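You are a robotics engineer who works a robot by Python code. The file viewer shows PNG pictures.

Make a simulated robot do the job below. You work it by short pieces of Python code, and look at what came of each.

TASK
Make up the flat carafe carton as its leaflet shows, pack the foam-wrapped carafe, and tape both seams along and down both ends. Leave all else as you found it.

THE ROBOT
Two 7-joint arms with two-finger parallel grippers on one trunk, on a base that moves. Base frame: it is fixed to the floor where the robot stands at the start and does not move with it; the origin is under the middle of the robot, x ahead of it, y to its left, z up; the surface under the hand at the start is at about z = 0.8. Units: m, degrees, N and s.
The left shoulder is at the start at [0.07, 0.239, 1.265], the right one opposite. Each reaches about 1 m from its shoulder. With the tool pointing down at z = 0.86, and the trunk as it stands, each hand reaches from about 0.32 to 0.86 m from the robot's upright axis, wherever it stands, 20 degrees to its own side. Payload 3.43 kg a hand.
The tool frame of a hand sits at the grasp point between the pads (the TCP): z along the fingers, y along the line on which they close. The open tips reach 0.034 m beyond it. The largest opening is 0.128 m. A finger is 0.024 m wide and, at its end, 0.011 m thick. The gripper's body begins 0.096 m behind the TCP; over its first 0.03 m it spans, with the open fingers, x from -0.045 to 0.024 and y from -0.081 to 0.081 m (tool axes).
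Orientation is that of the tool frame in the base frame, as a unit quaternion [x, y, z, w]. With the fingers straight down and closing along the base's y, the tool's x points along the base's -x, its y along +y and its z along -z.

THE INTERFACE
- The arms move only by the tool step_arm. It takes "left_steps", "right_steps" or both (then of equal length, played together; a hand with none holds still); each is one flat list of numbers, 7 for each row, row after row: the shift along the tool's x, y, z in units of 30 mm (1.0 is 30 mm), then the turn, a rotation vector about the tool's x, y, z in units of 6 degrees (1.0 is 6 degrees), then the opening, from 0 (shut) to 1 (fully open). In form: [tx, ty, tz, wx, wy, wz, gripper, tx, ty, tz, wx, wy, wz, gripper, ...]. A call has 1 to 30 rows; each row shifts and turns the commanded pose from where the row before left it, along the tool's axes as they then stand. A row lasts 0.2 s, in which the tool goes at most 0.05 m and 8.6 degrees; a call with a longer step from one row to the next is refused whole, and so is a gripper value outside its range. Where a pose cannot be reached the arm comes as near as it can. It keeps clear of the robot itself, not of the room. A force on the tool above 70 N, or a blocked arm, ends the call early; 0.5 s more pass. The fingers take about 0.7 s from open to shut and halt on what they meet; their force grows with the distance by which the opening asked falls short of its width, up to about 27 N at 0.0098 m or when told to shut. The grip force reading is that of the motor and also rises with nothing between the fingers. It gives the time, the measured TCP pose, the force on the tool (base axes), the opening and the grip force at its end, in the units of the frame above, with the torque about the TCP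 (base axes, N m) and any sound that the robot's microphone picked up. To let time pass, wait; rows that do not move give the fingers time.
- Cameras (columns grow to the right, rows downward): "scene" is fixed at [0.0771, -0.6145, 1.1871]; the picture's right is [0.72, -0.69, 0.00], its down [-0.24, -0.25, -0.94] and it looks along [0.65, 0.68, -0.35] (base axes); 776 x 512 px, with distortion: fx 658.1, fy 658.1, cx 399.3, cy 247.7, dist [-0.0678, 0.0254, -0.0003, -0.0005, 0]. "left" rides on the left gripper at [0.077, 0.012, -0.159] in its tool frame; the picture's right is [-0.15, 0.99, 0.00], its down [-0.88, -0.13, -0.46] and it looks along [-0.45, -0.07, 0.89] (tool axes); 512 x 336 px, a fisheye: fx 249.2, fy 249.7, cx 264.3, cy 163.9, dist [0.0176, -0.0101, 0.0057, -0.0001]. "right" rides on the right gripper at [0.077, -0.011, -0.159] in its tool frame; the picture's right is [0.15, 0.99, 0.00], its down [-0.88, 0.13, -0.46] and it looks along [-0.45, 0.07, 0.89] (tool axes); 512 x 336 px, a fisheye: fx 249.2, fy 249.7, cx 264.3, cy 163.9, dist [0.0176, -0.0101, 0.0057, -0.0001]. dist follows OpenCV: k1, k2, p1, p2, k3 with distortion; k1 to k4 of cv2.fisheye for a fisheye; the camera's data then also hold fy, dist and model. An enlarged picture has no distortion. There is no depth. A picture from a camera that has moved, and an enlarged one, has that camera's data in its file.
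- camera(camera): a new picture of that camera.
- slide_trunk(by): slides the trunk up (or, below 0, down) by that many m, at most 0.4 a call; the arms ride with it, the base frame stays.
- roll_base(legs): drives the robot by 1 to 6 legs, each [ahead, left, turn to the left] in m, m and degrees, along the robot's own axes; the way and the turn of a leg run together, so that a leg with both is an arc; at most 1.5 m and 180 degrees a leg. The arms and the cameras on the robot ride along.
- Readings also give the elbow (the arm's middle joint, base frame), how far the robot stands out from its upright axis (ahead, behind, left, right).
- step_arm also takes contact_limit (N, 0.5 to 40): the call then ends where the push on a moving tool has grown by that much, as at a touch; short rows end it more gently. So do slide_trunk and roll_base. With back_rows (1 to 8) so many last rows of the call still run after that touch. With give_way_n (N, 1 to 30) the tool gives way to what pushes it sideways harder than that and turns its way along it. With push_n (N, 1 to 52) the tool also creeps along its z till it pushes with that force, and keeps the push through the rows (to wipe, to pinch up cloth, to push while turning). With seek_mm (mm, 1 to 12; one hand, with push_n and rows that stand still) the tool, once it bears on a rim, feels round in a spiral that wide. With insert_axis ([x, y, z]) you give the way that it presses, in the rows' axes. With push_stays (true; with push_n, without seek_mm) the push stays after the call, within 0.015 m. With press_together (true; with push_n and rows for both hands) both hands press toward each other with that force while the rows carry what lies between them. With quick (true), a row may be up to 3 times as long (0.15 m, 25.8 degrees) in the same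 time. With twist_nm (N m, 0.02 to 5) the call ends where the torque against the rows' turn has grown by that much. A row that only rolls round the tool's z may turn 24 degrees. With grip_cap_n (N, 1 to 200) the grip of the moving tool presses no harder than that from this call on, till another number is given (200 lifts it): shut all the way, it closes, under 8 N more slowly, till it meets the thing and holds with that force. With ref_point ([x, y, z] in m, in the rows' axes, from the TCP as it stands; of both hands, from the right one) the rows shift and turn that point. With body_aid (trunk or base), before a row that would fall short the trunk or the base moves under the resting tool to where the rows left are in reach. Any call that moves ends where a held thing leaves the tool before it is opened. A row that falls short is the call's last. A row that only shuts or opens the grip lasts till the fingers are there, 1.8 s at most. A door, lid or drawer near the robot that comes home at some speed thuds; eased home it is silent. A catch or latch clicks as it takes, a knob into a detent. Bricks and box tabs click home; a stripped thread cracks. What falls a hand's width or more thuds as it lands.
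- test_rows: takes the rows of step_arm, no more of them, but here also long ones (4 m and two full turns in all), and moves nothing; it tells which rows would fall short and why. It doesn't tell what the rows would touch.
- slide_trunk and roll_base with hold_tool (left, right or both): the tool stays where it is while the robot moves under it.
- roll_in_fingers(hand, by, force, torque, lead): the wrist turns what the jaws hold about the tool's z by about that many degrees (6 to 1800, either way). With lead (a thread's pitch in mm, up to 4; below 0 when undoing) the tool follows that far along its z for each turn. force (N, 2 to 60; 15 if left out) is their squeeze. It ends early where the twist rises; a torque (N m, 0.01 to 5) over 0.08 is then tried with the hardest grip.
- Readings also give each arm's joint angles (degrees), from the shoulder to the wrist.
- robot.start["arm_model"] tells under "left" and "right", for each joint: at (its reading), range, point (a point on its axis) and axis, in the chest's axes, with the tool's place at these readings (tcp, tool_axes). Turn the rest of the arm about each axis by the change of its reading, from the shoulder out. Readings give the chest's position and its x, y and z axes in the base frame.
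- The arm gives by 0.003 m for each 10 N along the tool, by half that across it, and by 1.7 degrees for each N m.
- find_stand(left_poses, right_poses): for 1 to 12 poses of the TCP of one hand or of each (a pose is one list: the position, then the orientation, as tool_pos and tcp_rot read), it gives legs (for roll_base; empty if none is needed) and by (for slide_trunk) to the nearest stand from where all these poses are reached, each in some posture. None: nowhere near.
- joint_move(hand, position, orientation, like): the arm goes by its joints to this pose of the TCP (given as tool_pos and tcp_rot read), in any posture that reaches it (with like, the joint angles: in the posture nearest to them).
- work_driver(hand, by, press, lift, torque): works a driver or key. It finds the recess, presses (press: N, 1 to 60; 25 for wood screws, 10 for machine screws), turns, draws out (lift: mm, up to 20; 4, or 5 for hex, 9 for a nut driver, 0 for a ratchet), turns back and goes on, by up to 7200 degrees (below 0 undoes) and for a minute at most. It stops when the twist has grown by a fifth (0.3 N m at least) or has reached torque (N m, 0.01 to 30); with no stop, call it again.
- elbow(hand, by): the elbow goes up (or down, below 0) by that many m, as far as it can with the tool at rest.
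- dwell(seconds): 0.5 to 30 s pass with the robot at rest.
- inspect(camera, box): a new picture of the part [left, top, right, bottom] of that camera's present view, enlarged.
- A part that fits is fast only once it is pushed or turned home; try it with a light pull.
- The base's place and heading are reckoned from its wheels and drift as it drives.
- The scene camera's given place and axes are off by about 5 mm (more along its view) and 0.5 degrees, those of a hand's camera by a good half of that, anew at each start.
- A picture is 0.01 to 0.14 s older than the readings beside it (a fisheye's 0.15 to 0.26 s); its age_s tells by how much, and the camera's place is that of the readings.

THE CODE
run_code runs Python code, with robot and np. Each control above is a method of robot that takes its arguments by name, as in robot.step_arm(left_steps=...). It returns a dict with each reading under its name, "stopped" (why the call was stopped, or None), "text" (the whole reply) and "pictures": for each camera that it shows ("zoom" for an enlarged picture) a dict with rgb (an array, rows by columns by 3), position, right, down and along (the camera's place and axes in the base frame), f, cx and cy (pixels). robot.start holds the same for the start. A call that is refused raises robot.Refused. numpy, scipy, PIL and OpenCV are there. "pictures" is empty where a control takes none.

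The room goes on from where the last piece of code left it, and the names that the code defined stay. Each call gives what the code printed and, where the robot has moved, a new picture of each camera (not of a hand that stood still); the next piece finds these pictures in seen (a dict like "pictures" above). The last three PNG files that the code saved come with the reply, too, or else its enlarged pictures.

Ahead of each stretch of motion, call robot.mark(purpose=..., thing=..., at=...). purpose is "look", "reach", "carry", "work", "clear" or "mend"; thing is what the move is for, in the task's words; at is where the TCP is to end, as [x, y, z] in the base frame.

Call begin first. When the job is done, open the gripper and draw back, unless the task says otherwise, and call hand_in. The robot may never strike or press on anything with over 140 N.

Request:
begin()

```text
The code runs in /workdir/runs/start0.
time_s: 0.0
left_tool_pos: [0.6299, 0.3537, 1.0604]
left_tcp_rot: [0.0, 1.0, 0.0, -0.001]
left_force: [-0.5, -0.3, 0.2]
left_wrist_torque: [0.04, 0.01, 0.02]
left_grip_width: 0.1279
left_gripper_force: 0.1
left_joint angles: [72.8, -23.7, 57.9, 95.5, -74.9, -115.5, -63.8]
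left_elbow: [0.461, 0.0904, 1.1603]
right_tool_pos: [0.7094, -0.0973, 1.0191]
right_tcp_rot: [0.001, 1.0, 0.001, -0.001]
right_force: [-0.3, -0.2, 0.4]
right_wrist_torque: [-0.02, 0.01, 0.02]
right_grip_width: 0.1282
right_gripper_force: 0.0
right_joint angles: [83.7, 19.3, -79.5, 75.0, -98.2, 96.4, -125.4]
right_elbow: [0.486, -0.3514, 1.2272]
trunk travel left (down, up): [-0.745, 0.195]
robot x, y, heading: [-0.0001, -0.0002, -0.1]
stands out: [0.764, 0.299, 0.435, 0.431]
chest position: [0.0065, -0.0002, 1.2654]
chest axes: [[1.0, 0.0, -0.0051], [0.0, 1.0, 0.0003], [0.0051, -0.0003, 1.0]]
at 0 s; pictures: scene, right, left
```

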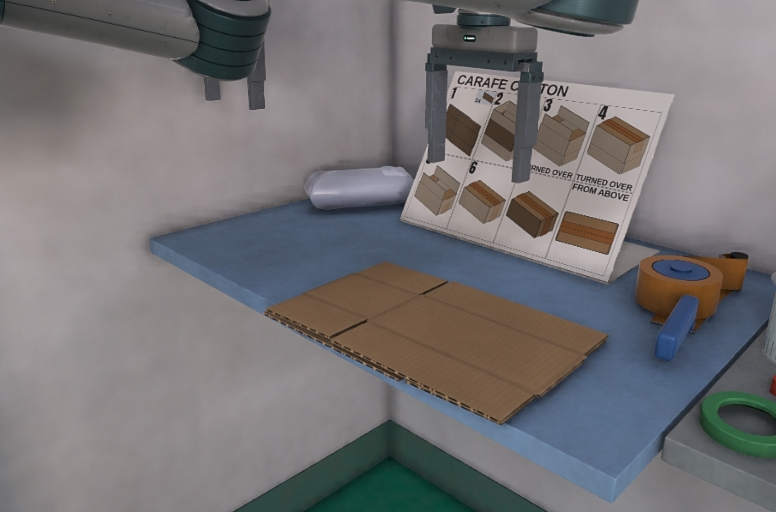

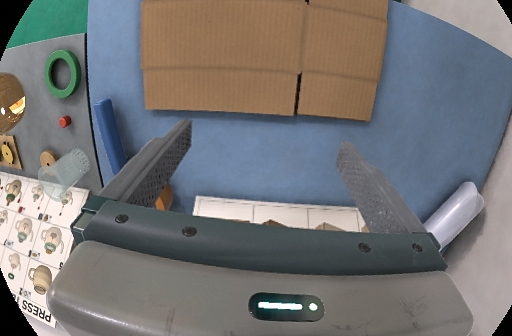

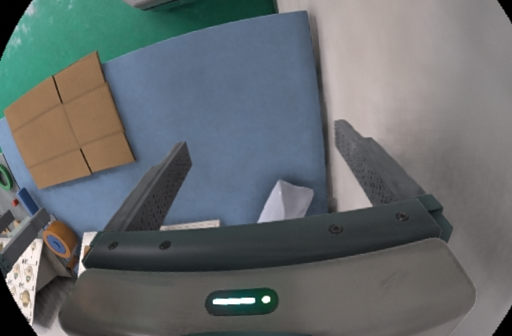

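```python
print(robot.start.keys())
r=robot.inspect(camera="scene", box=[395,60,685,290])
from PIL import Image
Image.fromarray(r['pictures']['zoom']['rgb']).save('a.png')
print(r['pictures']['zoom']['rgb'].shape)
r=robot.inspect(camera="scene", box=[600,230,776,380])
Image.fromarray(r['pictures']['zoom']['rgb']).save('b.png')
r=robot.inspect(camera="scene", box=[250,240,620,440])
Image.fromarray(r['pictures']['zoom']['rgb']).save('c.png')
print(robot.start['arm_model'])
print({k:v for k,v in robot.start['pictures']['scene'].items() if k!='rgb'})
```

```text
dict_keys(['stopped', 'text', 'time_s', 'left_tool_pos', 'left_tcp_rot', 'left_force', 'left_wrist_torque', 'left_grip_width', 'left_gripper_force', 'left_joint angles', 'left_elbow', 'right_tool_pos', 'right_tcp_rot', 'right_force', 'right_wrist_torque', 'right_grip_width', 'right_gripper_force', 'right_joint angles', 'right_elbow', 'trunk travel left (down, up)', 'robot x, y, heading', 'stands out', 'chest position', 'chest axes', 'pictures', 'arm_model'])
(513, 776, 3)
{'left': {'at': [72.78, -23.72, 57.87, 95.49, -74.94, -115.47, -63.8], 'range': [[-66.0, 170.0], [-23.0, 147.0], [-147.0, 147.0], [2.0, 144.0], [-164.0, 164.0], [-115.0, 115.0], [-172.0, 172.0]], 'point': [[0.0636, 0.1636, 0.0006], [0.0636, 0.2398, 0.0006], [0.1762, 0.1881, -0.0336], [0.4545, 0.0927, -0.1002], [0.527, 0.1694, -0.0609], [0.6173, 0.3548, 0.0382], [0.6178, 0.3548, -0.0168]], 'axis': [[0.0, -1.0, 0.0003], [0.2912, 0.0003, 0.9567], [-0.8758, 0.4024, 0.2665], [0.042, -0.4867, 0.8726], [-0.3947, -0.8104, -0.433], [0.8972, -0.4415, 0.0083], [-0.0089, 0.0007, 1.0]], 'slides': [False, False, False, False, False, False, False], 'tcp': [0.6194, 0.3547, -0.1978], 'tool_axes': [[-1.0, 0.0, -0.0089], [0.0001, 1.0, -0.0007], [0.0089, -0.0007, -1.0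]]}, 'right': {'at': [83.71, 19.34, -79.5, 74.96, -98.15, 96.4, -125.37], 'range': [[-66.0, 170.0], [-23.0, 147.0], [-147.0, 147.0], [2.0, 144.0], [-164.0, 164.0], [-115.0, 115.0], [-172.0, 172.0]], 'point': [[0.0636, -0.163, 0.0007], [0.0636, -0.2391, 0.0008], [0.1842, -0.2817, -0.0119], [0.4768, -0.3507, -0.0367], [0.5654, -0.2818, -0.0285], [0.6969, -0.0964, -0.0018], [0.6974, -0.0964, -0.0568]], 'axis': [[0.0, -1.0, 0.0003], [-0.1045, -0.0003, -0.9945], [0.9384, -0.3313, -0.0985], [0.0427, -0.1718, 0.9842], [0.5747, 0.81, 0.1164], [-0.815, 0.5794, -0.0076], [0.0091, -0.0004, -1.0]], 'slides': [False, False, False, False, False, False, False], 'tcp': [0.6991, -0.0965, -0.2378], 'tool_axes': [[-1.0, 0.0006, -0.0091], [0.0007, 1.0, -0.0004], [0.0091, -0.0004, -1.0]]}}
{'position': array([ 0.0771, -0.6145,  1.1871]), 'right': array([ 0.7225, -0.6914,  0.    ]), 'down': array([-0.2399, -0.2507, -0.9379]), 'along': array([ 0.6484,  0.6776, -0.347 ]), 'f': 658.1, 'cx': 399.3, 'cy': 247.7, 'fy': 658.1, 'dist': array([-0.0678,  0.0254, -0.0003, -0.0005,  0.    ]), 'model': 'radial', 'age_s': 0.07}
at 0 s; pictures: a.png, b.png, c.png
```

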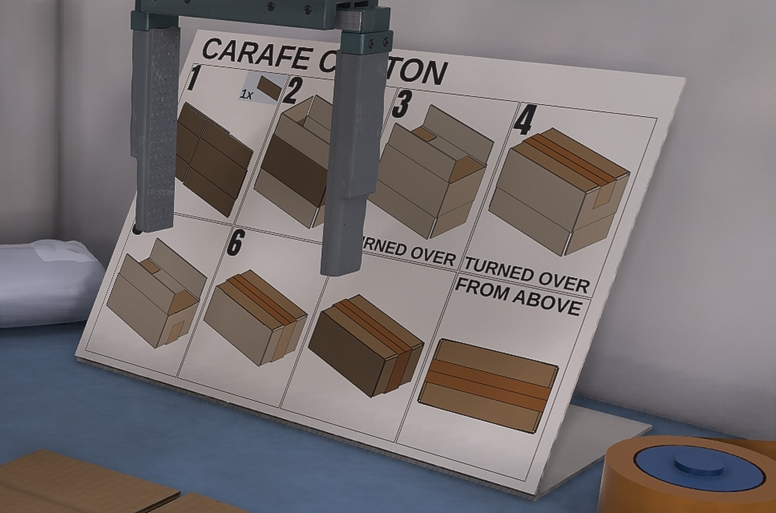

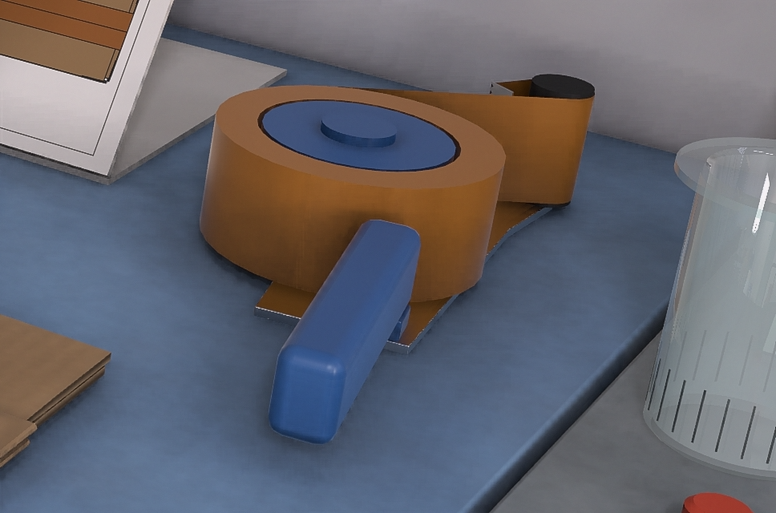

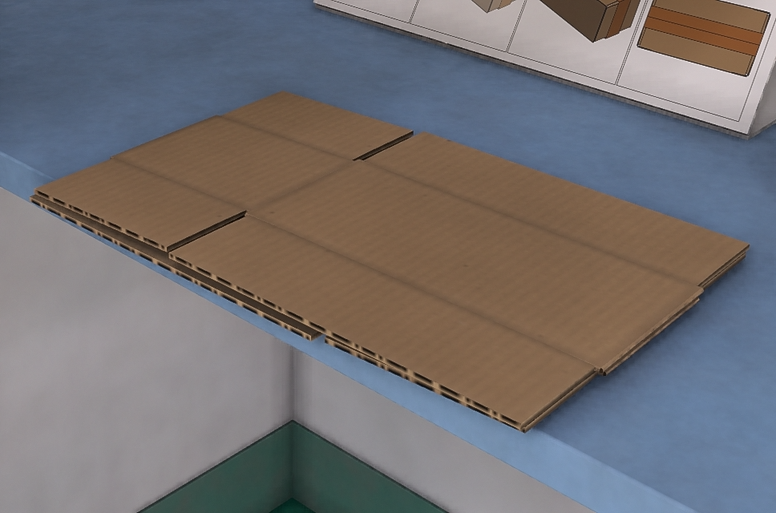

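```python
def zoom(cam,box,name):
    r=robot.inspect(camera=cam, box=box)
    p=r['pictures']['zoom']
    Image.fromarray(p['rgb']).save(name)
    return p
zoom("scene",[430,80,570,180],'a.png')
zoom("scene",[520,90,670,195],'b.png')
zoom("scene",[400,150,560,255],'c.png')
```

```text
at 0 s; pictures: a.png, b.png, c.png
```

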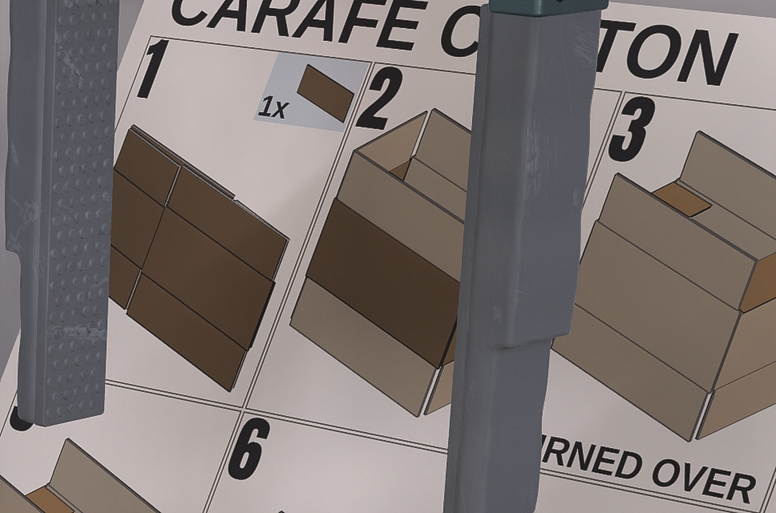

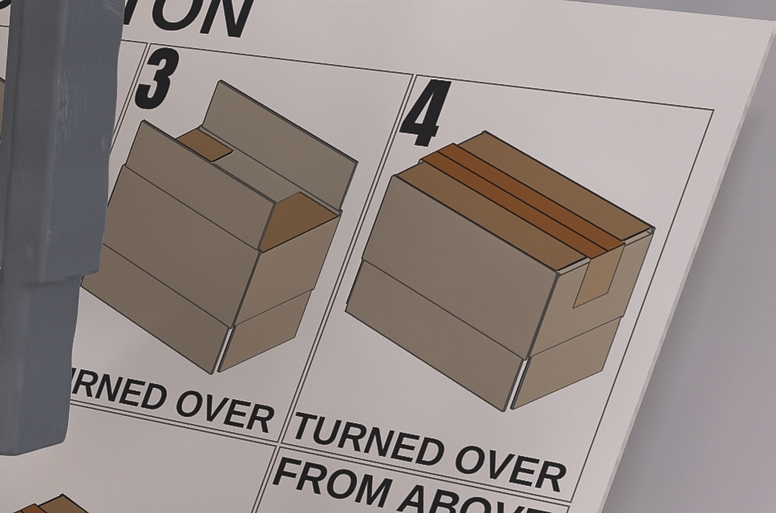

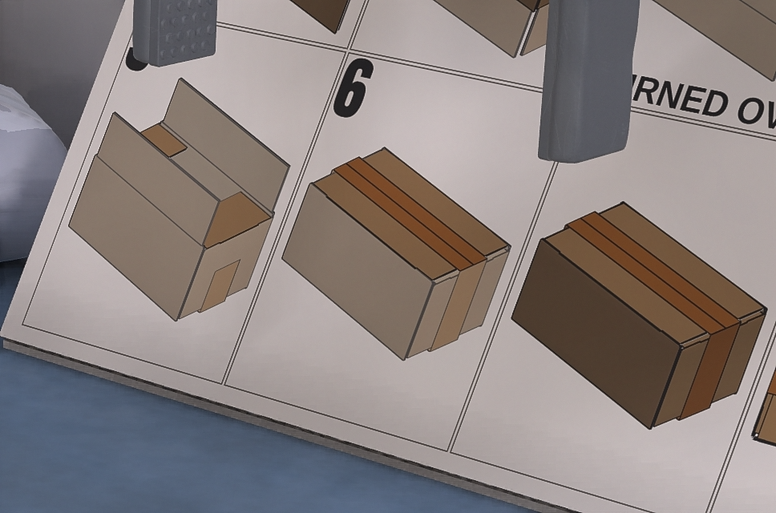

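```python
zoom("scene",[290,145,430,230],'a.png')
zoom("scene",[255,280,385,365],'b.png')
zoom("scene",[680,240,760,300],'c.png')
```

```text
at 0 s; pictures: a.png, b.png, c.png
```

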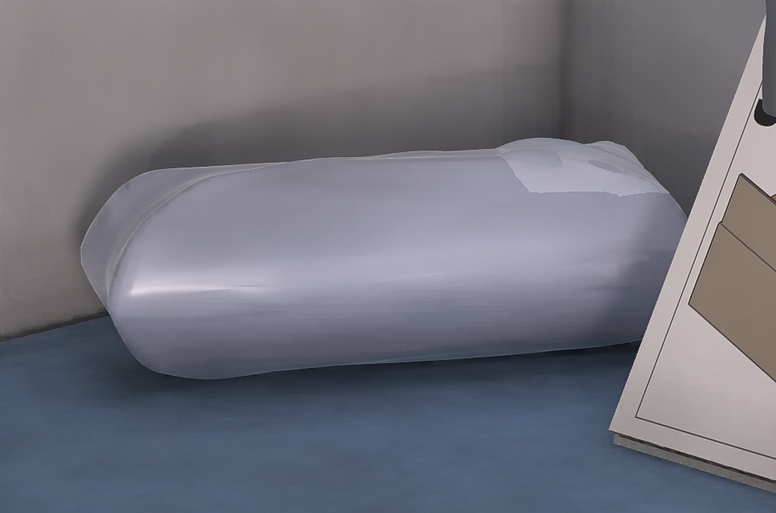

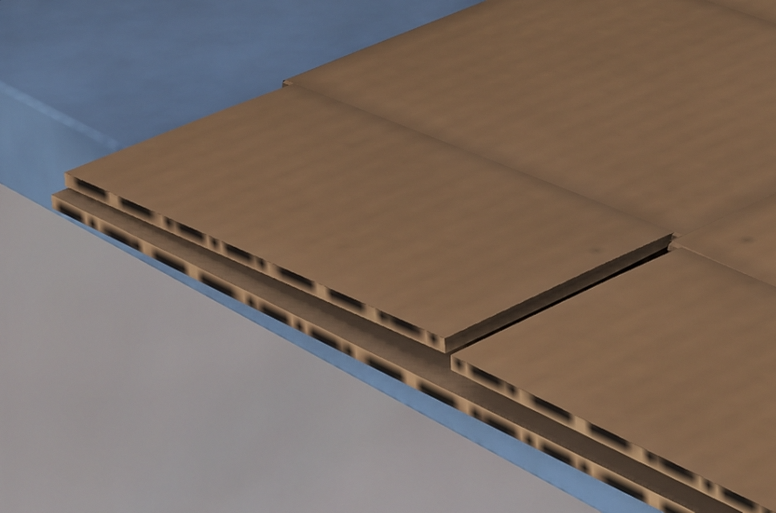

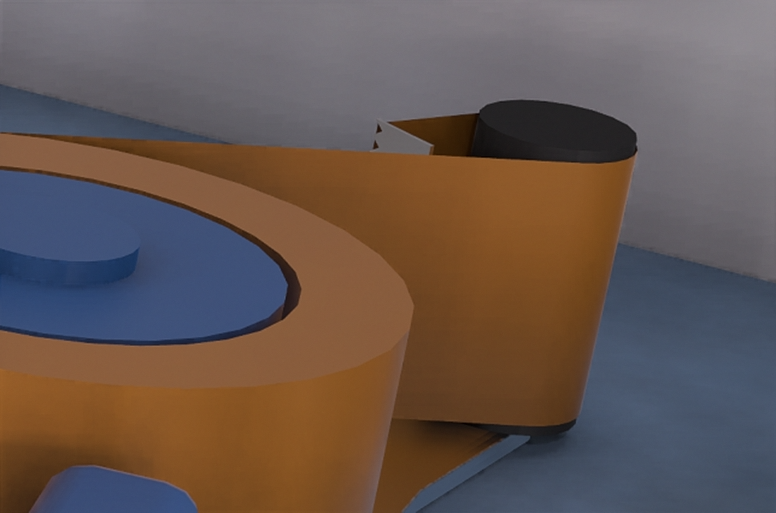

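```python
zoom("right",[100,0,420,150],'a.png')
zoom("left",[0,30,160,210],'b.png')
zoom("left",[0,170,130,290],'c.png')
```

```text
at 0 s; pictures: a.png, b.png, c.png
```

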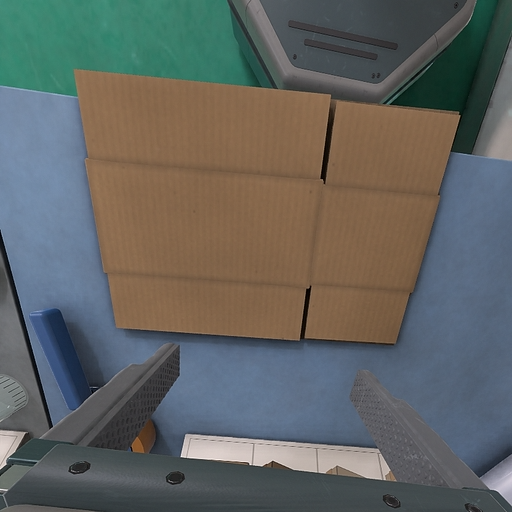

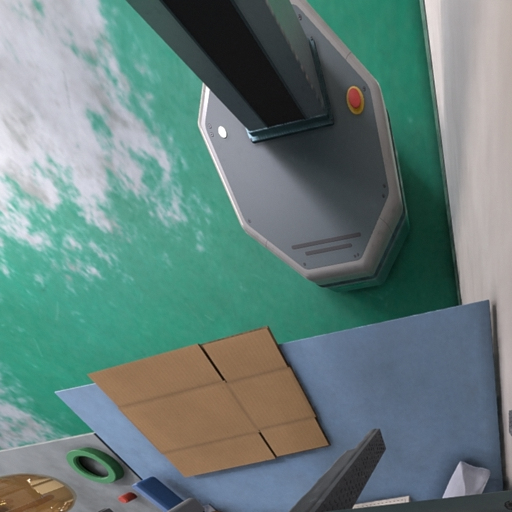

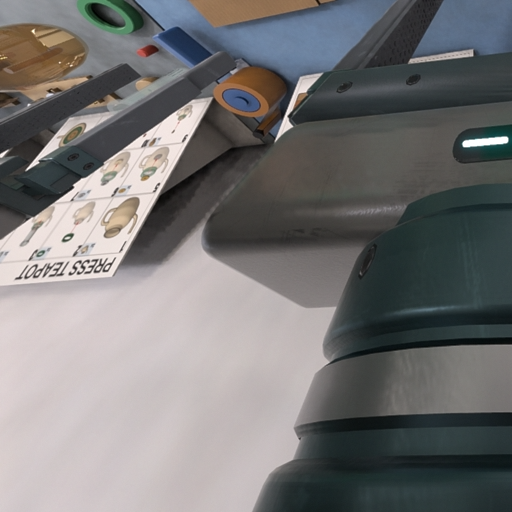

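```python
import cv2
from scipy.spatial.transform import Rotation as Rot, Slerp
np.set_printoptions(precision=4, suppress=True)
def ray(p,u,v):
    f=p['f']; fy=p.get('fy',f)
    K=np.array([[f,0,p['cx']],[0,fy,p['cy']],[0,0,1.]])
    pt=np.array([[[u,v]]],float)
    m=p.get('model',None)
    if m=='radial':
        x,y=cv2.undistortPoints(pt,K,np.array(p['dist'],float))[0,0]
    elif m is not None and 'fish' in m:
        x,y=cv2.fisheye.undistortPoints(pt,K,np.array(p['dist'],float))[0,0]
    else:
        x=(u-p['cx'])/f; y=(v-p['cy'])/fy
    d=x*np.array(p['right'])+y*np.array(p['down'])+np.array(p['along'])
    return np.array(p['position'],float), d/np.linalg.norm(d)
def onplane(p,u,v,val,ax=2):
    o,d=ray(p,u,v); t=(val-o[ax])/d[ax]; return o+t*d
def proj(p,X):
    X=np.atleast_2d(np.array(X,float))-np.array(p['position'])
    C=np.stack([X@np.array(p['right']),X@np.array(p['down']),X@np.array(p['along'])],1)
    f=p['f']; fy=p.get('fy',f)
    K=np.array([[f,0,p['cx']],[0,fy,p['cy']],[0,0,1.]])
    m=p.get('model',None)
    if m=='radial':
        return cv2.projectPoints(C,np.zeros(3),np.zeros(3),K,np.array(p['dist'],float))[0][:,0]
    elif m is not None and 'fish' in m:
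        return cv2.fisheye.projectPoints(C[:,None,:],np.zeros(3),np.zeros(3),K,np.array(p['dist'],float))[0][:,0]
    return np.stack([f*C[:,0]/C[:,2]+p['cx'],fy*C[:,1]/C[:,2]+p['cy']],1)
def tri(*obs):
    A=np.zeros((3,3));b=np.zeros(3);rs=[]
    for p,u,v in obs:
        o,d=ray(p,u,v); M=np.eye(3)-np.outer(d,d);A+=M;b+=M@o;rs.append((o,M))
    X=np.linalg.solve(A,b)
    return X,[round(float(np.linalg.norm(M@(X-o))),4) for o,M in rs]
zs=zoom("scene",[250,240,620,440],'a.png')
zr=zoom("right",[100,0,420,150],'b.png')
print({k:v for k,v in zr.items() if k!='rgb'})
for name,s,r_ in [('near right',(525,428),(75,70)),('far right',(750,245),(117,327)),('far left',(281,92),(397,344)),('near left',(36,189),(459,115)),('slot near',(246,212),(324,180)),('slot far',(354,160),(308,285)),('crease near R',(601,370),(85,159)),('crease far R',(703,289),(105,272)),('crease near L',(111,158),(440,194)),('crease far L',(219,116),(413,292))]:
    print(name,tri((zs,*s),(zr,*r_)), onplane(zs,*s,0.808), onplane(zr,*r_,0.808))
S=robot.start['pictures']['scene']
for n,uv in [('table FL',(150,239)),('table FR',(615,474)),('leaflet L',(401,219)),('leaflet R',(608,281)),('table right',(757,338))]:
    print(n,onplane(S,*uv,0.8))
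print(onplane(zr,0,86,0.8),onplane(zr,511,160,0.8))
```

```text
{'position': array([ 0.631 , -0.1082,  1.1777]), 'right': array([-0.1439,  0.9896,  0.    ]), 'down': array([0.8809, 0.1281, 0.4556]), 'along': array([ 0.4508,  0.0656, -0.8902]), 'f': 285.4, 'cx': 265.5, 'cy': 396.0, 'age_s': 0.197}
near right (array([ 0.5125, -0.3001,  0.813 ]), [0.0004, 0.0004]) [ 0.5186 -0.2961  0.808 ] [ 0.5106 -0.3025  0.808 ]
far right (array([ 0.7444, -0.2823,  0.8153]), [0.0001, 0.0001]) [ 0.7576 -0.2758  0.808 ] [ 0.7466 -0.2857  0.808 ]
far left (array([0.7129, 0.0797, 0.8149]), [0.0026, 0.0026]) [0.7239 0.0954 0.808 ] [0.7161 0.0811 0.808 ]
near left (array([0.4887, 0.0605, 0.8149]), [0.0038, 0.0038]) [0.4963 0.0792 0.808 ] [0.489  0.0604 0.808 ]
slot near (array([ 0.5584, -0.0569,  0.8189]), [0.0019, 0.0019]) [ 0.5719 -0.0384  0.808 ] [ 0.5575 -0.0569  0.808 ]
slot far (array([ 0.658 , -0.0513,  0.8201]), [0.0031, 0.0031]) [ 0.6753 -0.03    0.808 ] [ 0.6611 -0.0517  0.808 ]
crease near R (array([ 0.5762, -0.2983,  0.8147]), [0.0008, 0.0008]) [ 0.5844 -0.2923  0.808 ] [ 0.5757 -0.3025  0.808 ]
crease far R (array([ 0.6807, -0.2904,  0.815 ]), [0.0, 0.0]) [ 0.692  -0.2843  0.808 ] [ 0.6816 -0.2939  0.808 ]
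crease near L (array([0.5508, 0.0681, 0.8149]), [0.0031, 0.0031]) [0.5594 0.0854 0.808 ] [0.5515 0.0686 0.808 ]
crease far L (array([0.6488, 0.0756, 0.8152]), [0.002, 0.002]) [0.6595 0.0916 0.808 ] [0.6504 0.0774 0.808 ]
table FL [0.5116 0.4792 0.8   ]
table FR [ 0.5392 -0.4079  0.8   ]
leaflet L [0.9127 0.254  0.8   ]
leaflet R [ 0.9271 -0.1793  0.8   ]
table right [ 0.8989 -0.4051  0.8   ]
[ 0.5295 -0.3793  0.8   ] [0.5113 0.1336 0.8   ]
at 0 s; pictures: a.png, b.png
```

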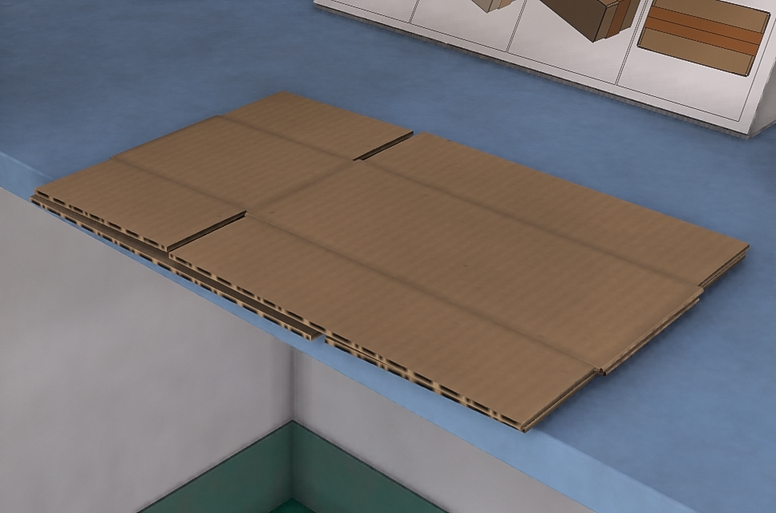

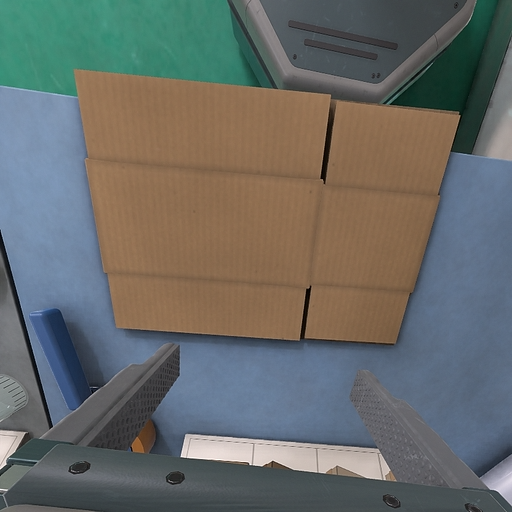

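```python
zg=zoom("scene",[600,230,776,380],'a.png')
T0=0.803
for n,uv,z in [('plate c1',(255,313),T0),('plate c2',(408,352),T0),('plate c3',(490,255),T0),('plate c4',(551,210),T0),('roller bottom near',(555,207),T0+.003),('roll top',(359,133),T0+.053),('roll L',(216,115),T0+.053),('roll R',(505,160),T0+.053),('roller top',(563,85),T0+.053),('blade tip',(492,83),T0+.053),('blade base',(514,93),T0+.053),('handle near top',(311,355),T0+.04),('handle far top',(392,225),T0+.04),('handle near bot',(300,440),T0+.015)]:
    print(n,onplane(zg,*uv,z))
zg2=zoom("right",[70,80,190,220],'b.png')
zg3=zoom("left",[30,205,90,275],'c.png')
```

```text
plate c1 [ 0.8369 -0.2921  0.803 ]
plate c2 [ 0.8476 -0.3462  0.803 ]
plate c3 [ 0.9551 -0.3336  0.803 ]
plate c4 [ 1.0194 -0.3336  0.803 ]
roller bottom near [ 1.0165 -0.3358  0.806 ]
roll top [ 0.9121 -0.2908  0.856 ]
roll L [ 0.8892 -0.2421  0.856 ]
roll R [ 0.9257 -0.342   0.856 ]
roller top [ 1.0267 -0.3266  0.856 ]
blade tip [ 1.0076 -0.305   0.856 ]
blade base [ 1.0022 -0.316   0.856 ]
handle near top [ 0.742  -0.3529  0.843 ]
handle far top [ 0.864  -0.3269  0.843 ]
handle near bot [ 0.7302 -0.3584  0.818 ]
at 0 s; pictures: a.png, b.png, c.png
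```

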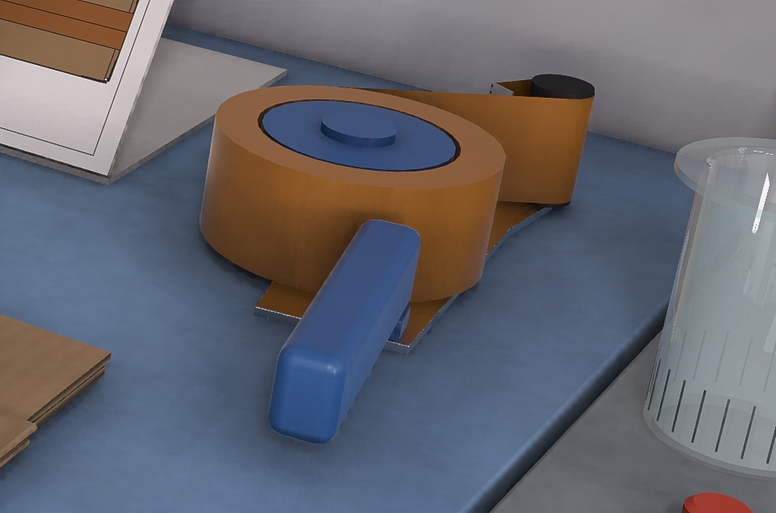

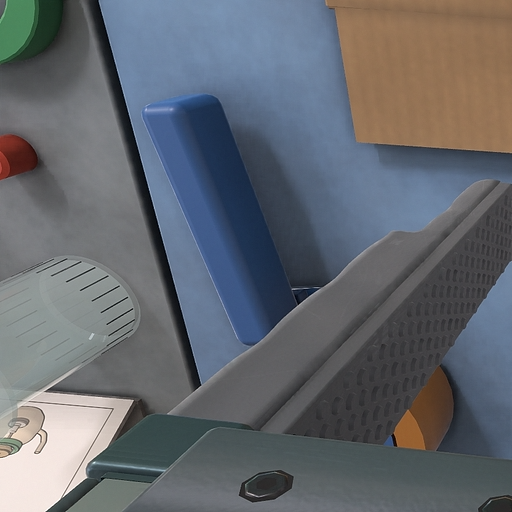

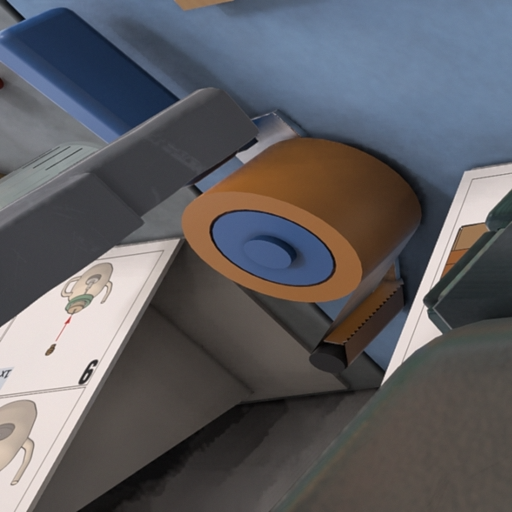

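```python
zh=zoom("scene",[700,240,760,300],'a.png')
zl=zoom("left",[55,240,87,272],'b.png')
print(tri((zg,359,122),(zg3,268,254)))
print(tri((zg,563,85),(zg3,329,358)))
zc=zoom("left",[240,165,330,235],'c.png')
```

```text
(array([ 0.9059, -0.2927,  0.8633]), [0.0003, 0.0003])
(array([ 1.0175, -0.3295,  0.8594]), [0.0002, 0.0002])
at 0 s; pictures: a.png, b.png, c.png
```

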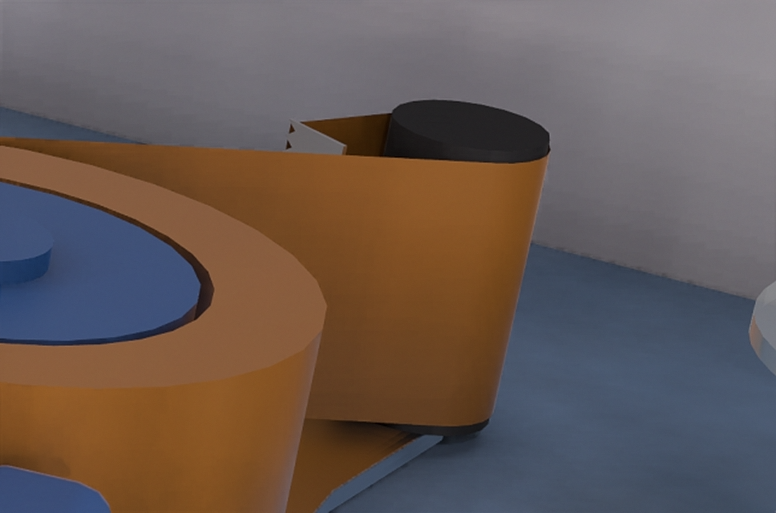

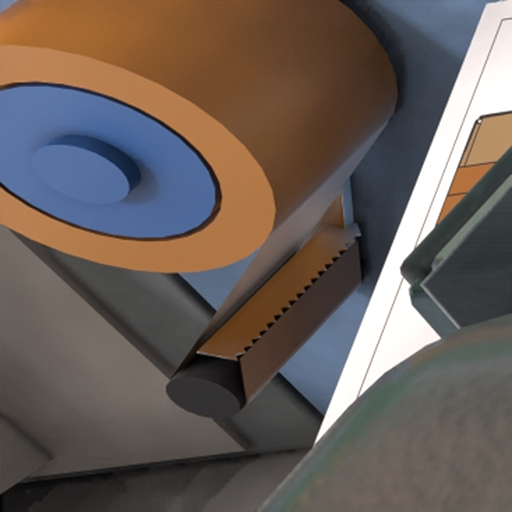

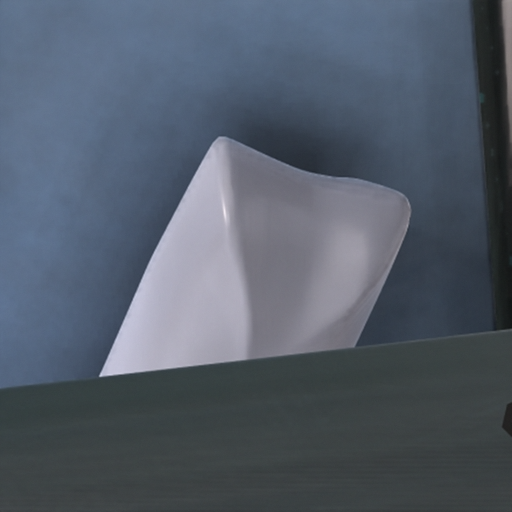

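```python
print('roller',tri((zh,470,126),(zl,203,395)))
print('blade tip',tri((zh,289,121),(zl,241,358)))
print('blade base',tri((zh,346,146),(zl,198,352)))
print('hub',tri((zg,359,122),(zl,81,175)))
for uv in [(166,385),(240,405),(203,374),(203,417)]: print(onplane(zl,*uv,0.859))
for uv in [(391,113),(549,139)]: print(onplane(zh,*uv,0.859))
print('blade in L at z .858',onplane(zl,241,358,0.858),onplane(zl,198,352,0.858),onplane(zl,203,395,0.8595))
print('blade in S at z .858',onplane(zh,289,121,0.858),onplane(zh,346,146,0.858),onplane(zh,470,126,0.8595))
print('roll edge',[onplane(zl,*uv,0.857) for uv in [(274,215),(170,272),(0,45),(200,110)]])
print('handle end top',tri((zg,311,353),(zg2,165,106)))
print('handle far top',tri((zg,392,222),(zg2,250,342)))
for uv in [(143,108),(185,100),(240,343),(270,335)]: print(onplane(zg2,*uv,0.846))
zc2=zoom("scene",[290,145,430,230],'a.png')
print('carafe',tri((zc2,130,295),(zc,221,140)),tri((zc2,85,250),(zc,405,200)))
print(onplane(zc,221,137,0.835),onplane(zc,410,205,0.835),onplane(zc,100,376,0.835),onplane(zc,355,347,0.835))
for uv in [(200,379),(640,345)]: print(onplane(zc2,*uv,0.806))
for uv in [(160,168),(620,142)]: print(onplane(zc2,*uv,0.865))
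zc3=zoom("right",[410,165,500,260],'b.png')
```

```text
roller (array([ 1.0178, -0.3297,  0.8606]), [0.0011, 0.0011])
blade tip (array([ 1.0028, -0.3065,  0.859 ]), [0.0011, 0.0011])
blade base (array([ 0.9967, -0.3181,  0.8595]), [0.0012, 0.0012])
hub (array([ 0.9058, -0.2928,  0.8635]), [0.0005, 0.0005])
[ 1.0144 -0.3443  0.859 ]
[ 1.0287 -0.3254  0.859 ]
[ 1.0106 -0.3274  0.859 ]
[ 1.0332 -0.3429  0.859 ]
[ 1.0158 -0.3175  0.859 ]
[ 1.0221 -0.3403  0.859 ]
blade in L at z .858 [ 1.0057 -0.3104  0.858 ] [ 1.0004 -0.3233  0.858 ] [ 1.0209 -0.3339  0.8595]
blade in S at z .858 [ 1.0024 -0.3063  0.858 ] [ 0.9974 -0.3174  0.858 ] [ 1.0175 -0.3294  0.8595]
roll edge [array([ 0.9399, -0.2551,  0.857 ]), array([ 0.9611, -0.3076,  0.857 ]), array([ 0.8556, -0.2915,  0.857 ]), array([ 0.8909, -0.2482,  0.857 ])]
handle end top (array([ 0.7321, -0.3554,  0.8474]), [0.0017, 0.0017])
handle far top (array([ 0.8515, -0.332 ,  0.8504]), [0.0009, 0.0009])
[ 0.7337 -0.3649  0.846 ]
[ 0.7271 -0.345   0.846 ]
[ 0.8568 -0.3414  0.846 ]
[ 0.8493 -0.3245  0.846 ]
carafe (array([0.78  , 0.3584, 0.8514]), [0.0042, 0.0042]) (array([0.8068, 0.4159, 0.8528]), [0.001, 0.001])
[0.7842 0.36   0.835 ] [0.8202 0.4202 0.835 ] [0.878  0.3045 0.835 ] [0.8782 0.3973 0.835 ]
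[0.8349 0.3877 0.806 ]
[0.9787 0.3095 0.806 ]
[0.872 0.456 0.865]
[1.0245 0.3679 0.865 ]
at 0 s; pictures: a.png, b.png
```

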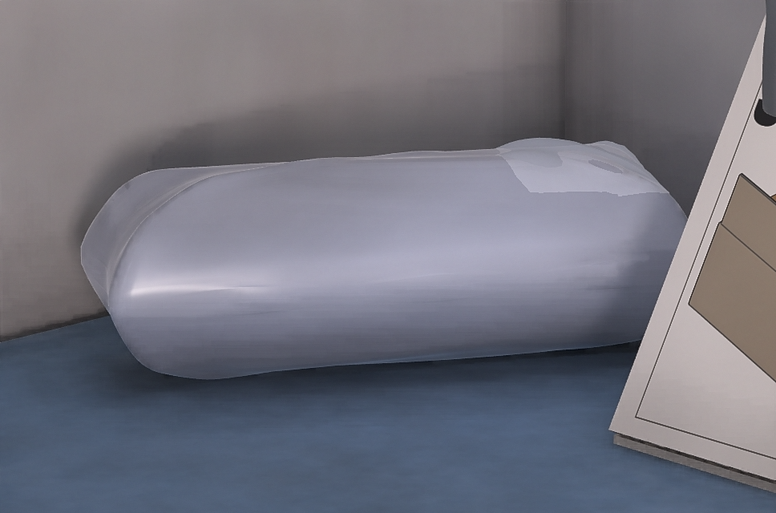

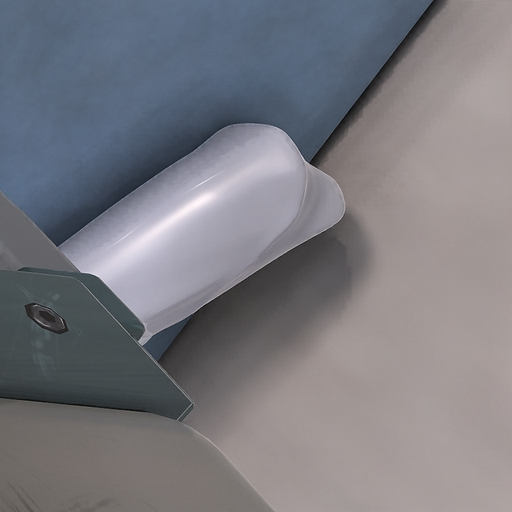

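```python
from scipy.interpolate import PchipInterpolator, CubicSpline
from scipy.spatial.transform import RotationSpline
def U(v): v=np.array(v,float); return v/np.linalg.norm(v)
def Rzx(z,x):
    z=U(z); x=np.array(x,float); x=U(x-z*(x@z)); return Rot.from_matrix(np.stack([x,np.cross(z,x),z],1))
def Rx(a): return Rot.from_euler('x',a,degrees=True)
def Ry(a): return Rot.from_euler('y',a,degrees=True)
def Rz(a): return Rot.from_euler('z',a,degrees=True)
last=robot.start
cmd={}
def meas(h,r=None):
    r=r or last
    return np.array(r[h+'_tool_pos']),Rot.from_quat(r[h+'_tcp_rot'])
def sync(h):
    p,R=meas(h); g=cmd[h][2] if h in cmd else 1.0
    cmd[h]=(p,R,g)
sync('left');sync('right')
def torows(h,poses):
    p,R,g=cmd[h]; rows=[]
    for q,Q,gg in poses:
        t=R.inv().apply(np.array(q)-p)/0.03
        w=np.degrees((R.inv()*Q).as_rotvec())/6
        rows+=list(map(float,t))+list(map(float,w))+[float(np.clip(gg,0,1))]
        p,R=np.array(q,float),Q
    return rows
def fill(h,wps):
    out=[cmd[h]]
    for p,R,g in wps:
        a=out[-1]
        out.append((a[0] if p is None else np.array(p,float),a[1] if R is None else R,a[2] if g is None else g))
    return out
def plan(W,v=0.04,w=7.5,ease=True,nmin=1):
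    """W: {hand:[(p,R,g),...]} equal counts -> {hand: poses per row}, smooth through the waypoints"""
    F={h:fill(h,x) for h,x in W.items()}
    n=len(next(iter(F.values())))
    d=np.zeros(n-1)
    for h,f in F.items():
        for i in range(n-1):
            d[i]=max(d[i],np.linalg.norm(f[i+1][0]-f[i][0])/v,np.degrees((f[i][1].inv()*f[i+1][1]).magnitude())/w,0.3)
    s=np.r_[0,np.cumsum(d)]
    N=max(nmin,int(np.ceil(s[-1]+(1.4 if ease and s[-1]>1.5 else 0))))
    while True:
        sp=np.ones(N)
        if ease and N>=4: sp[0]=sp[-1]=0.4; sp[1]=sp[-2]=0.85
        ts=np.clip(np.cumsum(sp)/sp.sum()*s[-1],0,s[-1])
        out={};ok=True
        for h,f in F.items():
            P=PchipInterpolator(s,np.array([x[0] for x in f]))(ts)
            Q=Slerp(s,Rot.concatenate([x[1] for x in f]))(ts)
            G=np.interp(ts,s,[x[2] for x in f])
            out[h]=[(P[i],Q[i],G[i]) for i in range(N)]
            a=np.array(torows(h,out[h])).reshape(-1,7)
            if np.linalg.norm(a[:,:3],axis=1).max()*0.03>0.0495 or np.linalg.norm(a[:,3:6],axis=1).max()*6>8.5: ok=False
        if ok: return out
        N+=1
def show(r=None,hands=('left','right')):
    r=r or last
    print('t',r['time_s'],'stopped:',r['stopped'],{k:v for k,v in r.items() if k not in robot.start})
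    for h in hands:
        p,R=meas(h,r)
        print(' ',h,p,'err mm',np.round((p-cmd[h][0])*1000,1),'rot',np.round(np.degrees((R*cmd[h][1].inv()).as_rotvec()),1),'F',r[h+'_force'],'M',r[h+'_wrist_torque'],'w',r[h+'_grip_width'],r[h+'_gripper_force'],'\n     q',r[h+'_joint angles'],'elb',r[h+'_elbow'])
def play(P,test=False,quiet=False,**kw):
    global last
    N=len(next(iter(P.values())))
    if test:
        k=int(np.ceil(N/30)); idx=list(range(N-1,-1,-k))[::-1]
        r=robot.test_rows(**{h+'_steps':torows(h,[x[i] for i in idx]) for h,x in P.items()}); print(r['text']); return r
    nch=int(np.ceil(N/30)); sz=int(np.ceil(N/nch))
    for i in range(0,N,sz):
        r=robot.step_arm(**{h+'_steps':torows(h,x[i:i+sz]) for h,x in P.items()},**kw)
        last=r
        for h,x in P.items(): cmd[h]=x[i:i+sz][-1]
        if r['stopped']: break
    if not quiet or r['stopped']: show(r)
    if r['stopped'] or 'push_n' in kw or 'give_way_n' in kw:
        for h in P: sync(h)
    return r
def go(left=None,right=None,v=0.04,w=7.5,ease=True,nmin=1,**kw):
    W={}
    if left: W['left']=left
    if right: W['right']=right
    return play(plan(W,v,w,ease,nmin),**kw)
def G(width): return width/0.128
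# arm model
AM=robot.start['arm_model']
def fk(h,q):
    m=AM[h]; R=np.eye(3); t=np.zeros(3); pts=[];axs=[]
    for i in range(7):
        a=U(m['axis'][i]); p=np.array(m['point'][i])
        pts.append(R@p+t); axs.append(R@a)
        Ri=Rot.from_rotvec(a*np.radians(q[i]-m['at'][i])).as_matrix()
        t=R@(p-Ri@p)+t; R=R@Ri
    return R@np.array(m['tcp'])+t, R@np.array(m['tool_axes']).T, np.array(pts), np.array(axs)
def ik(h,p,R,q0,chest,it=60,mid=0.03):
    rg=np.array(AM[h]['range']); q=np.array(q0,float); pt=np.array(p)-chest; Rt=R.as_matrix()
    for k in range(it):
        x,Rm,pts,axs=fk(h,q)
        e=np.r_[pt-x,0.3*Rot.from_matrix(Rt@Rm.T).as_rotvec()]
        J=np.r_[np.cross(axs,x-pts).T,0.3*axs.T]
        Ji=J.T@np.linalg.inv(J@J.T+1e-4*np.eye(6))
        u=(q-rg.mean(1))/(rg[:,1]-rg[:,0])*2
        dq=Ji@e-(np.eye(7)-Ji@J)@(u**3)*(mid*5 if k<it-10 else 0)
        dq*=min(1,0.3/(np.abs(dq).max()+1e-9))
        q=np.clip(q+np.degrees(dq),rg[:,0],rg[:,1])
    return q,np.linalg.norm(e),pts[3]+chest
yaw0=4.4
ey=Rz(yaw0).apply([0,1,0]); ex=Rz(yaw0).apply([1,0,0]); ez=np.array([0,0,1.])
A0=np.array([0.600,0.072,0]); C0=np.array([0.6285,-0.2944,0])
RL0=Rzx(-ez,-ey); RR0=Rzx(-ez,ey)
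pL=A0+ey*0.024+ez*0.862; pR=C0-ey*0.024+ez*0.862
WL=[(pL+ez*0.06+ey*0.01,RL0,G(0.05)),(pL,RL0,G(0.05))]
WR=[(pR+ez*0.06,RR0,G(0.05)),(pR,RR0,G(0.05))]
go(WL,WR,test=True)
```

```text
left hand would fall short: row 1, 2, 3, 4, 5, 6, 7, 8, 9, 10, 11, 12, 13, 14, 15, 16 (row 1: joint 2, 6 at its end (1 is at the shoulder); short by 0.012 m and 3.0 degrees; another posture of the arm reaches the last pose; with body_aid the robot looks for a place from which the rows are in reach)
at 0 s; pictures: scene
```

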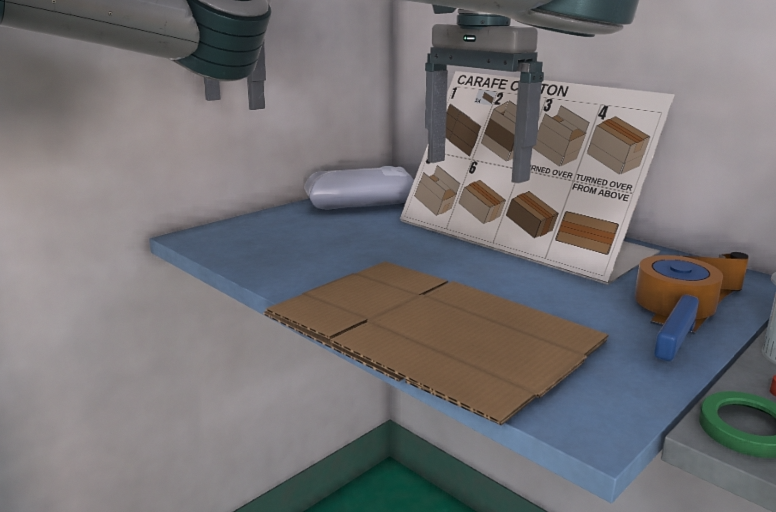

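```python
chest=np.array(last['chest position'])
q0=np.array(last['left_joint angles'])
for tgt,Rt in [(pL+ez*0.08,RL0),(pL+ez*0.08,RR0)]:
  for seed in [[70,20,-80,80,90,-100,0],[70,20,-80,80,-90,100,0],[70,20,-80,80,-90,-100,0],[70,20,-80,80,90,100,0],[90,-10,140,80,-20,-60,0]]:
    q,e,el=ik('left',tgt,Rt,seed,chest)
    path=[fk('left',q0+(q-q0)*s) for s in np.linspace(0,1,9)]
    print(np.round(q),round(e,4),el,'max y',max(x[0][1] for x in path).round(3),'max z',max(x[0][2]+1.265 for x in path).round(3),'max x',max(x[0][0] for x in path).round(3))
print(ik('right',pR,RR0,last['right_joint angles'],chest))
```

```text
[ 75.  27. -83.  98.  77. -93. 165.] 0.0 [0.4558 0.4026 1.1696] max y 0.385 max z 1.407 max x 0.786
[  87.   26. -100.   98.  -94.   79.  -13.] 0.0 [0.4676 0.4011 1.2425] max y 0.495 max z 1.77 max x 0.662
[  39.  -23.   16.  101.  -50. -115.   68.] 0.1857 [0.348  0.0805 0.9796] max y 0.355 max z 1.067 max x 0.637
[  39.  -23.   16.  101.  130.  115. -112.] 0.1882 [0.3485 0.0807 0.9799] max y 0.467 max z 1.394 max x 0.831
[ 121.  -23.  147.  105. -110.  -41.   54.] 0.2184 [0.4283 0.0886 1.449 ] max y 0.42 max z 1.067 max x 0.619
[ 81.  27. -91.  98.  82. -86. -14.] 0.0 [0.4623 0.4044 1.206 ] max y 0.385 max z 1.448 max x 0.78
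[ 83.  27. -95.  98. -97.  83. 166.] 0.0 [0.4646 0.4036 1.2203] max y 0.506 max z 1.76 max x 0.661
[ 79.  27. -88.  98.  80. -89. -14.] 0.0 [0.4598 0.4043 1.1909] max y 0.385 max z 1.431 max x 0.783
[ 39. -23.  17. 101. 130. 115.  68.] 0.1902 [0.3488 0.0808 0.9801] max y 0.468 max z 1.394 max x 0.831
[121. -23. 147. 105.  70.  41.  54.] 0.2183 [0.4282 0.0886 1.4491] max y 0.591 max z 1.219 max x 0.796
(array([  74.1398,   46.3961,  -91.8112,   90.0951, -100.9538,   77.0234,
        -49.2898]), np.float64(1.301086268291086e-16), array([ 0.3772, -0.5271,  1.1795]))
at 0 s; pictures: none, as the robot has not moved
```

```python
def gunR(d,alpha):
    d=U(d); a=np.radians(alpha)
    h=-(np.cos(a)*d+np.sin(a)*ez); u=-np.sin(a)*d+np.cos(a)*ez
    return Rot.from_matrix(np.stack([h,u,np.cross(h,u)],1))
def toolInGun(beta):
    b=np.radians(beta); return Rzx([np.sin(b),0,-np.cos(b)],[np.cos(b),0,np.sin(b)])
gripInGun=np.array([-0.2,0.029,0])
def tapeposes(c,psi,top,beta):
    d=Rz(psi).apply([-1,0,0]); out=[]
    for s,dz,al in [(-.137,-.055,92),(-.137,0.0,90),(-.06,.0125,70),(0.03,.0125,55),(.125,.0125,40),(.137,-.03,30),(.137,-.07,30),(.15,-.07,55)]:
        Rg=gunR(d,al); p=np.array([c[0],c[1],top+dz])+d*s
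        out.append((p+Rg.apply(gripInGun),Rg*toolInGun(beta)))
    return out
for beta in (50,):
  for psi in (-20,0,20):
    for bx,by,tz in [(0.12,-0.1,0.15),(0.18,-0.1,0.19)]:
        ch=np.array([bx,by,1.265+tz])
        Rg=Rz(11); q,e,el=ik('right',np.array([1.018,-.33,.835])+Rg.apply(gripInGun),Rg*toolInGun(beta),[50,10,-40,70,-130,50,60],ch)
        print('beta',beta,'psi',psi,ch,'pick',np.round(q),round(e,3))
        for top in (0.915,):
            for p,R in tapeposes((0.68,-0.1),psi,top,beta):
                q,e,el=ik('right',p,R,q,ch); print('    ',np.round(q),round(e,3),el)
zw=zoom("left",[150,0,400,120],'a.png')
```

```text
beta 50 psi -20 [ 0.12  -0.1    1.415] pick [  13.   16.  -18.   81. -164.   40.    5.] 0.006
     [  54.   25.  -53.   78. -104.   67.  147.] 0.0 [ 0.5199 -0.4938  1.1977]
     [ 66.  31. -70.  84. -95.  58. 155.] 0.0 [ 0.5403 -0.5328  1.275 ]
     [  33.   16.  -35.  122. -144.   90.  158.] 0.0 [ 0.4325 -0.4369  1.0795]
     [  22.   14.  -55.  141. -164.   95.  163.] 0.077 [ 0.359  -0.4114  1.0302]
     [  37.   13. -104.  144. -164.  112.  172.] 0.318 [ 0.435  -0.4013  1.0729]
     [  43.   10. -127.  144. -164.  115.  172.] 0.435 [ 0.462  -0.3908  1.0926]
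     [  37.   16. -125.  144. -164.  108.  172.] 0.461 [ 0.4221 -0.4321  1.0707]
     [ -12.    5.  -53.  144. -164.   84.  141.] 0.225 [ 0.1191 -0.3498  0.9911]
beta 50 psi -20 [ 0.18  -0.1    1.455] pick [   3.    7.   -4.   84. -163.   38.  -13.] 0.0
     [  42.   25.  -45.   89. -113.   70.  150.] 0.0 [ 0.5286 -0.5008  1.1779]
     [  51.   31.  -54.   96. -109.   66.  159.] 0.0 [ 0.5517 -0.5361  1.2301]
     [  20.   12.  -32.  129. -151.   93.  153.] 0.0 [ 0.4172 -0.4135  1.0698]
     [  -0.    7.  -48.  144. -164.   91.  144.] 0.15 [ 0.263  -0.3642  1.0273]
     [ -66.  -23.  -31.  138. -164.   35.   54.] 0.053 [-0.0983 -0.1561  1.2707]
     [ -64.  -23.  -27.  122. -129.   14.   16.] 0.001 [-0.0901 -0.158   1.2547]
     [ -59.  -20.  -26.  115. -118.    9.    9.] 0.0 [-0.0796 -0.1797  1.2217]
     [ -55.  -23.  -24.  136. -164.   53.   73.] 0.063 [-0.0565 -0.1594  1.2062]
beta 50 psi 0 [ 0.12  -0.1    1.415] pick [  13.   16.  -18.   81. -164.   40.    5.] 0.006
     [ 66.  16. -68.  57. -82.  68. 121.] 0.0 [ 0.5723 -0.4298  1.2566]
     [ 77.  21. -85.  66. -69.  59. 124.] 0.0 [ 0.585  -0.4644  1.3278]
     [  48.   30.  -54.  114. -118.   69.  149.] 0.0 [ 0.4852 -0.5295  1.1762]
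     [  14.   17.  -33.  141. -147.   88.  134.] 0.0 [ 0.3101 -0.4439  1.0187]
     [ -31.    2.  -25.  144. -164.   71.   90.] 0.096 [-0.0079 -0.3393  1.0311]
     [ -47.   -3.  -17.  141. -144.   45.   55.] 0.0 [-0.1058 -0.3073  1.0998]
     [ -46.   -1.  -16.  134. -139.   39.   50.] 0.0 [-0.1016 -0.3203  1.0949]
     [ -19.    8.  -27.  144. -159.   79.  109.] 0.02 [ 0.0753 -0.3845  1.0024]
beta 50 psi 0 [ 0.18  -0.1    1.455] pick [   3.    7.   -4.   84. -163.   38.  -13.] 0.0
     [ 57.  21. -64.  72. -91.  66. 128.] 0.0 [ 0.5974 -0.4656  1.2473]
     [ 71.  27. -83.  80. -79.  55. 133.] 0.0 [ 0.6209 -0.5017  1.3301]
     [  33.   26.  -45.  122. -127.   77.  147.] 0.0 [ 0.4814 -0.5093  1.141 ]
     [  -2.   13.  -31.  144. -155.   86.  123.] 0.011 [ 0.2612 -0.4167  1.0335]
     [ -47.   -2.  -21.  144. -156.   58.   72.] 0.06 [-0.0492 -0.3119  1.1424]
     [ -55.    1.  -18.  134. -133.   32.   40.] 0.0 [-0.0889 -0.3361  1.1837]
     [ -52.    4.  -19.  128. -127.   27.   36.] 0.0 [-0.0755 -0.3552  1.1685]
     [ -35.    3.  -22.  144. -159.   70.   94.] 0.003 [ 0.024  -0.3511  1.0866]
beta 50 psi 20 [ 0.12  -0.1    1.415] pick [  13.   16.  -18.   81. -164.   40.    5.] 0.006
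     [ 71.   1. -70.  31. -76.  81.  94.] 0.0 [ 0.5937 -0.3146  1.2901]
     [ 78.   8. -84.  46. -62.  75. 101.] 0.0 [ 0.6041 -0.3662  1.332 ]
     [ 70.  35. -81. 104. -88.  51. 124.] 0.0 [ 0.5342 -0.5566  1.2958]
     [  30.   40.  -45.  133. -117.   64.  124.] 0.0 [ 0.375  -0.5977  1.1309]
     [ -16.   36.  -16.  144. -124.   61.   94.] 0.045 [ 0.1177 -0.5831  1.0683]
     [ -32.   35.  -14.  138. -115.   40.   61.] 0.0 [ 0.0229 -0.5808  1.0989]
     [ -31.   39.  -21.  132. -112.   32.   56.] 0.0 [ 0.0378 -0.5972  1.1047]
     [  -5.   38.  -26.  141. -124.   66.  106.] 0.0 [ 0.1848 -0.5916  1.0681]
beta 50 psi 20 [ 0.18  -0.1    1.455] pick [   3.    7.   -4.   84. -163.   38.  -13.] 0.0
     [ 65.  10. -74.  55. -77.  73. 106.] 0.0 [ 0.6347 -0.3857  1.284 ]
     [ 74.  15. -87.  65. -66.  65. 109.] 0.0 [ 0.6504 -0.4215  1.3449]
     [  57.   36.  -72.  113. -101.   56.  130.] 0.0 [ 0.555  -0.5652  1.2646]
     [  13.   36.  -37.  139. -125.   69.  119.] 0.0 [ 0.3521 -0.5757  1.1139]
     [ -32.   32.  -13.  144. -126.   56.   80.] 0.04 [ 0.0801 -0.5614  1.1264]
     [ -40.   40.  -21.  135. -112.   27.   50.] 0.0 [ 0.0523 -0.6057  1.1784]
     [ -34.   45.  -32.  128. -107.   16.   45.] 0.0 [ 0.0932 -0.6311  1.1787]
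     [ -20.   35.  -23.  141. -129.   64.   96.] 0.0 [ 0.1534 -0.5727  1.1066]
at 0 s; pictures: a.png
```

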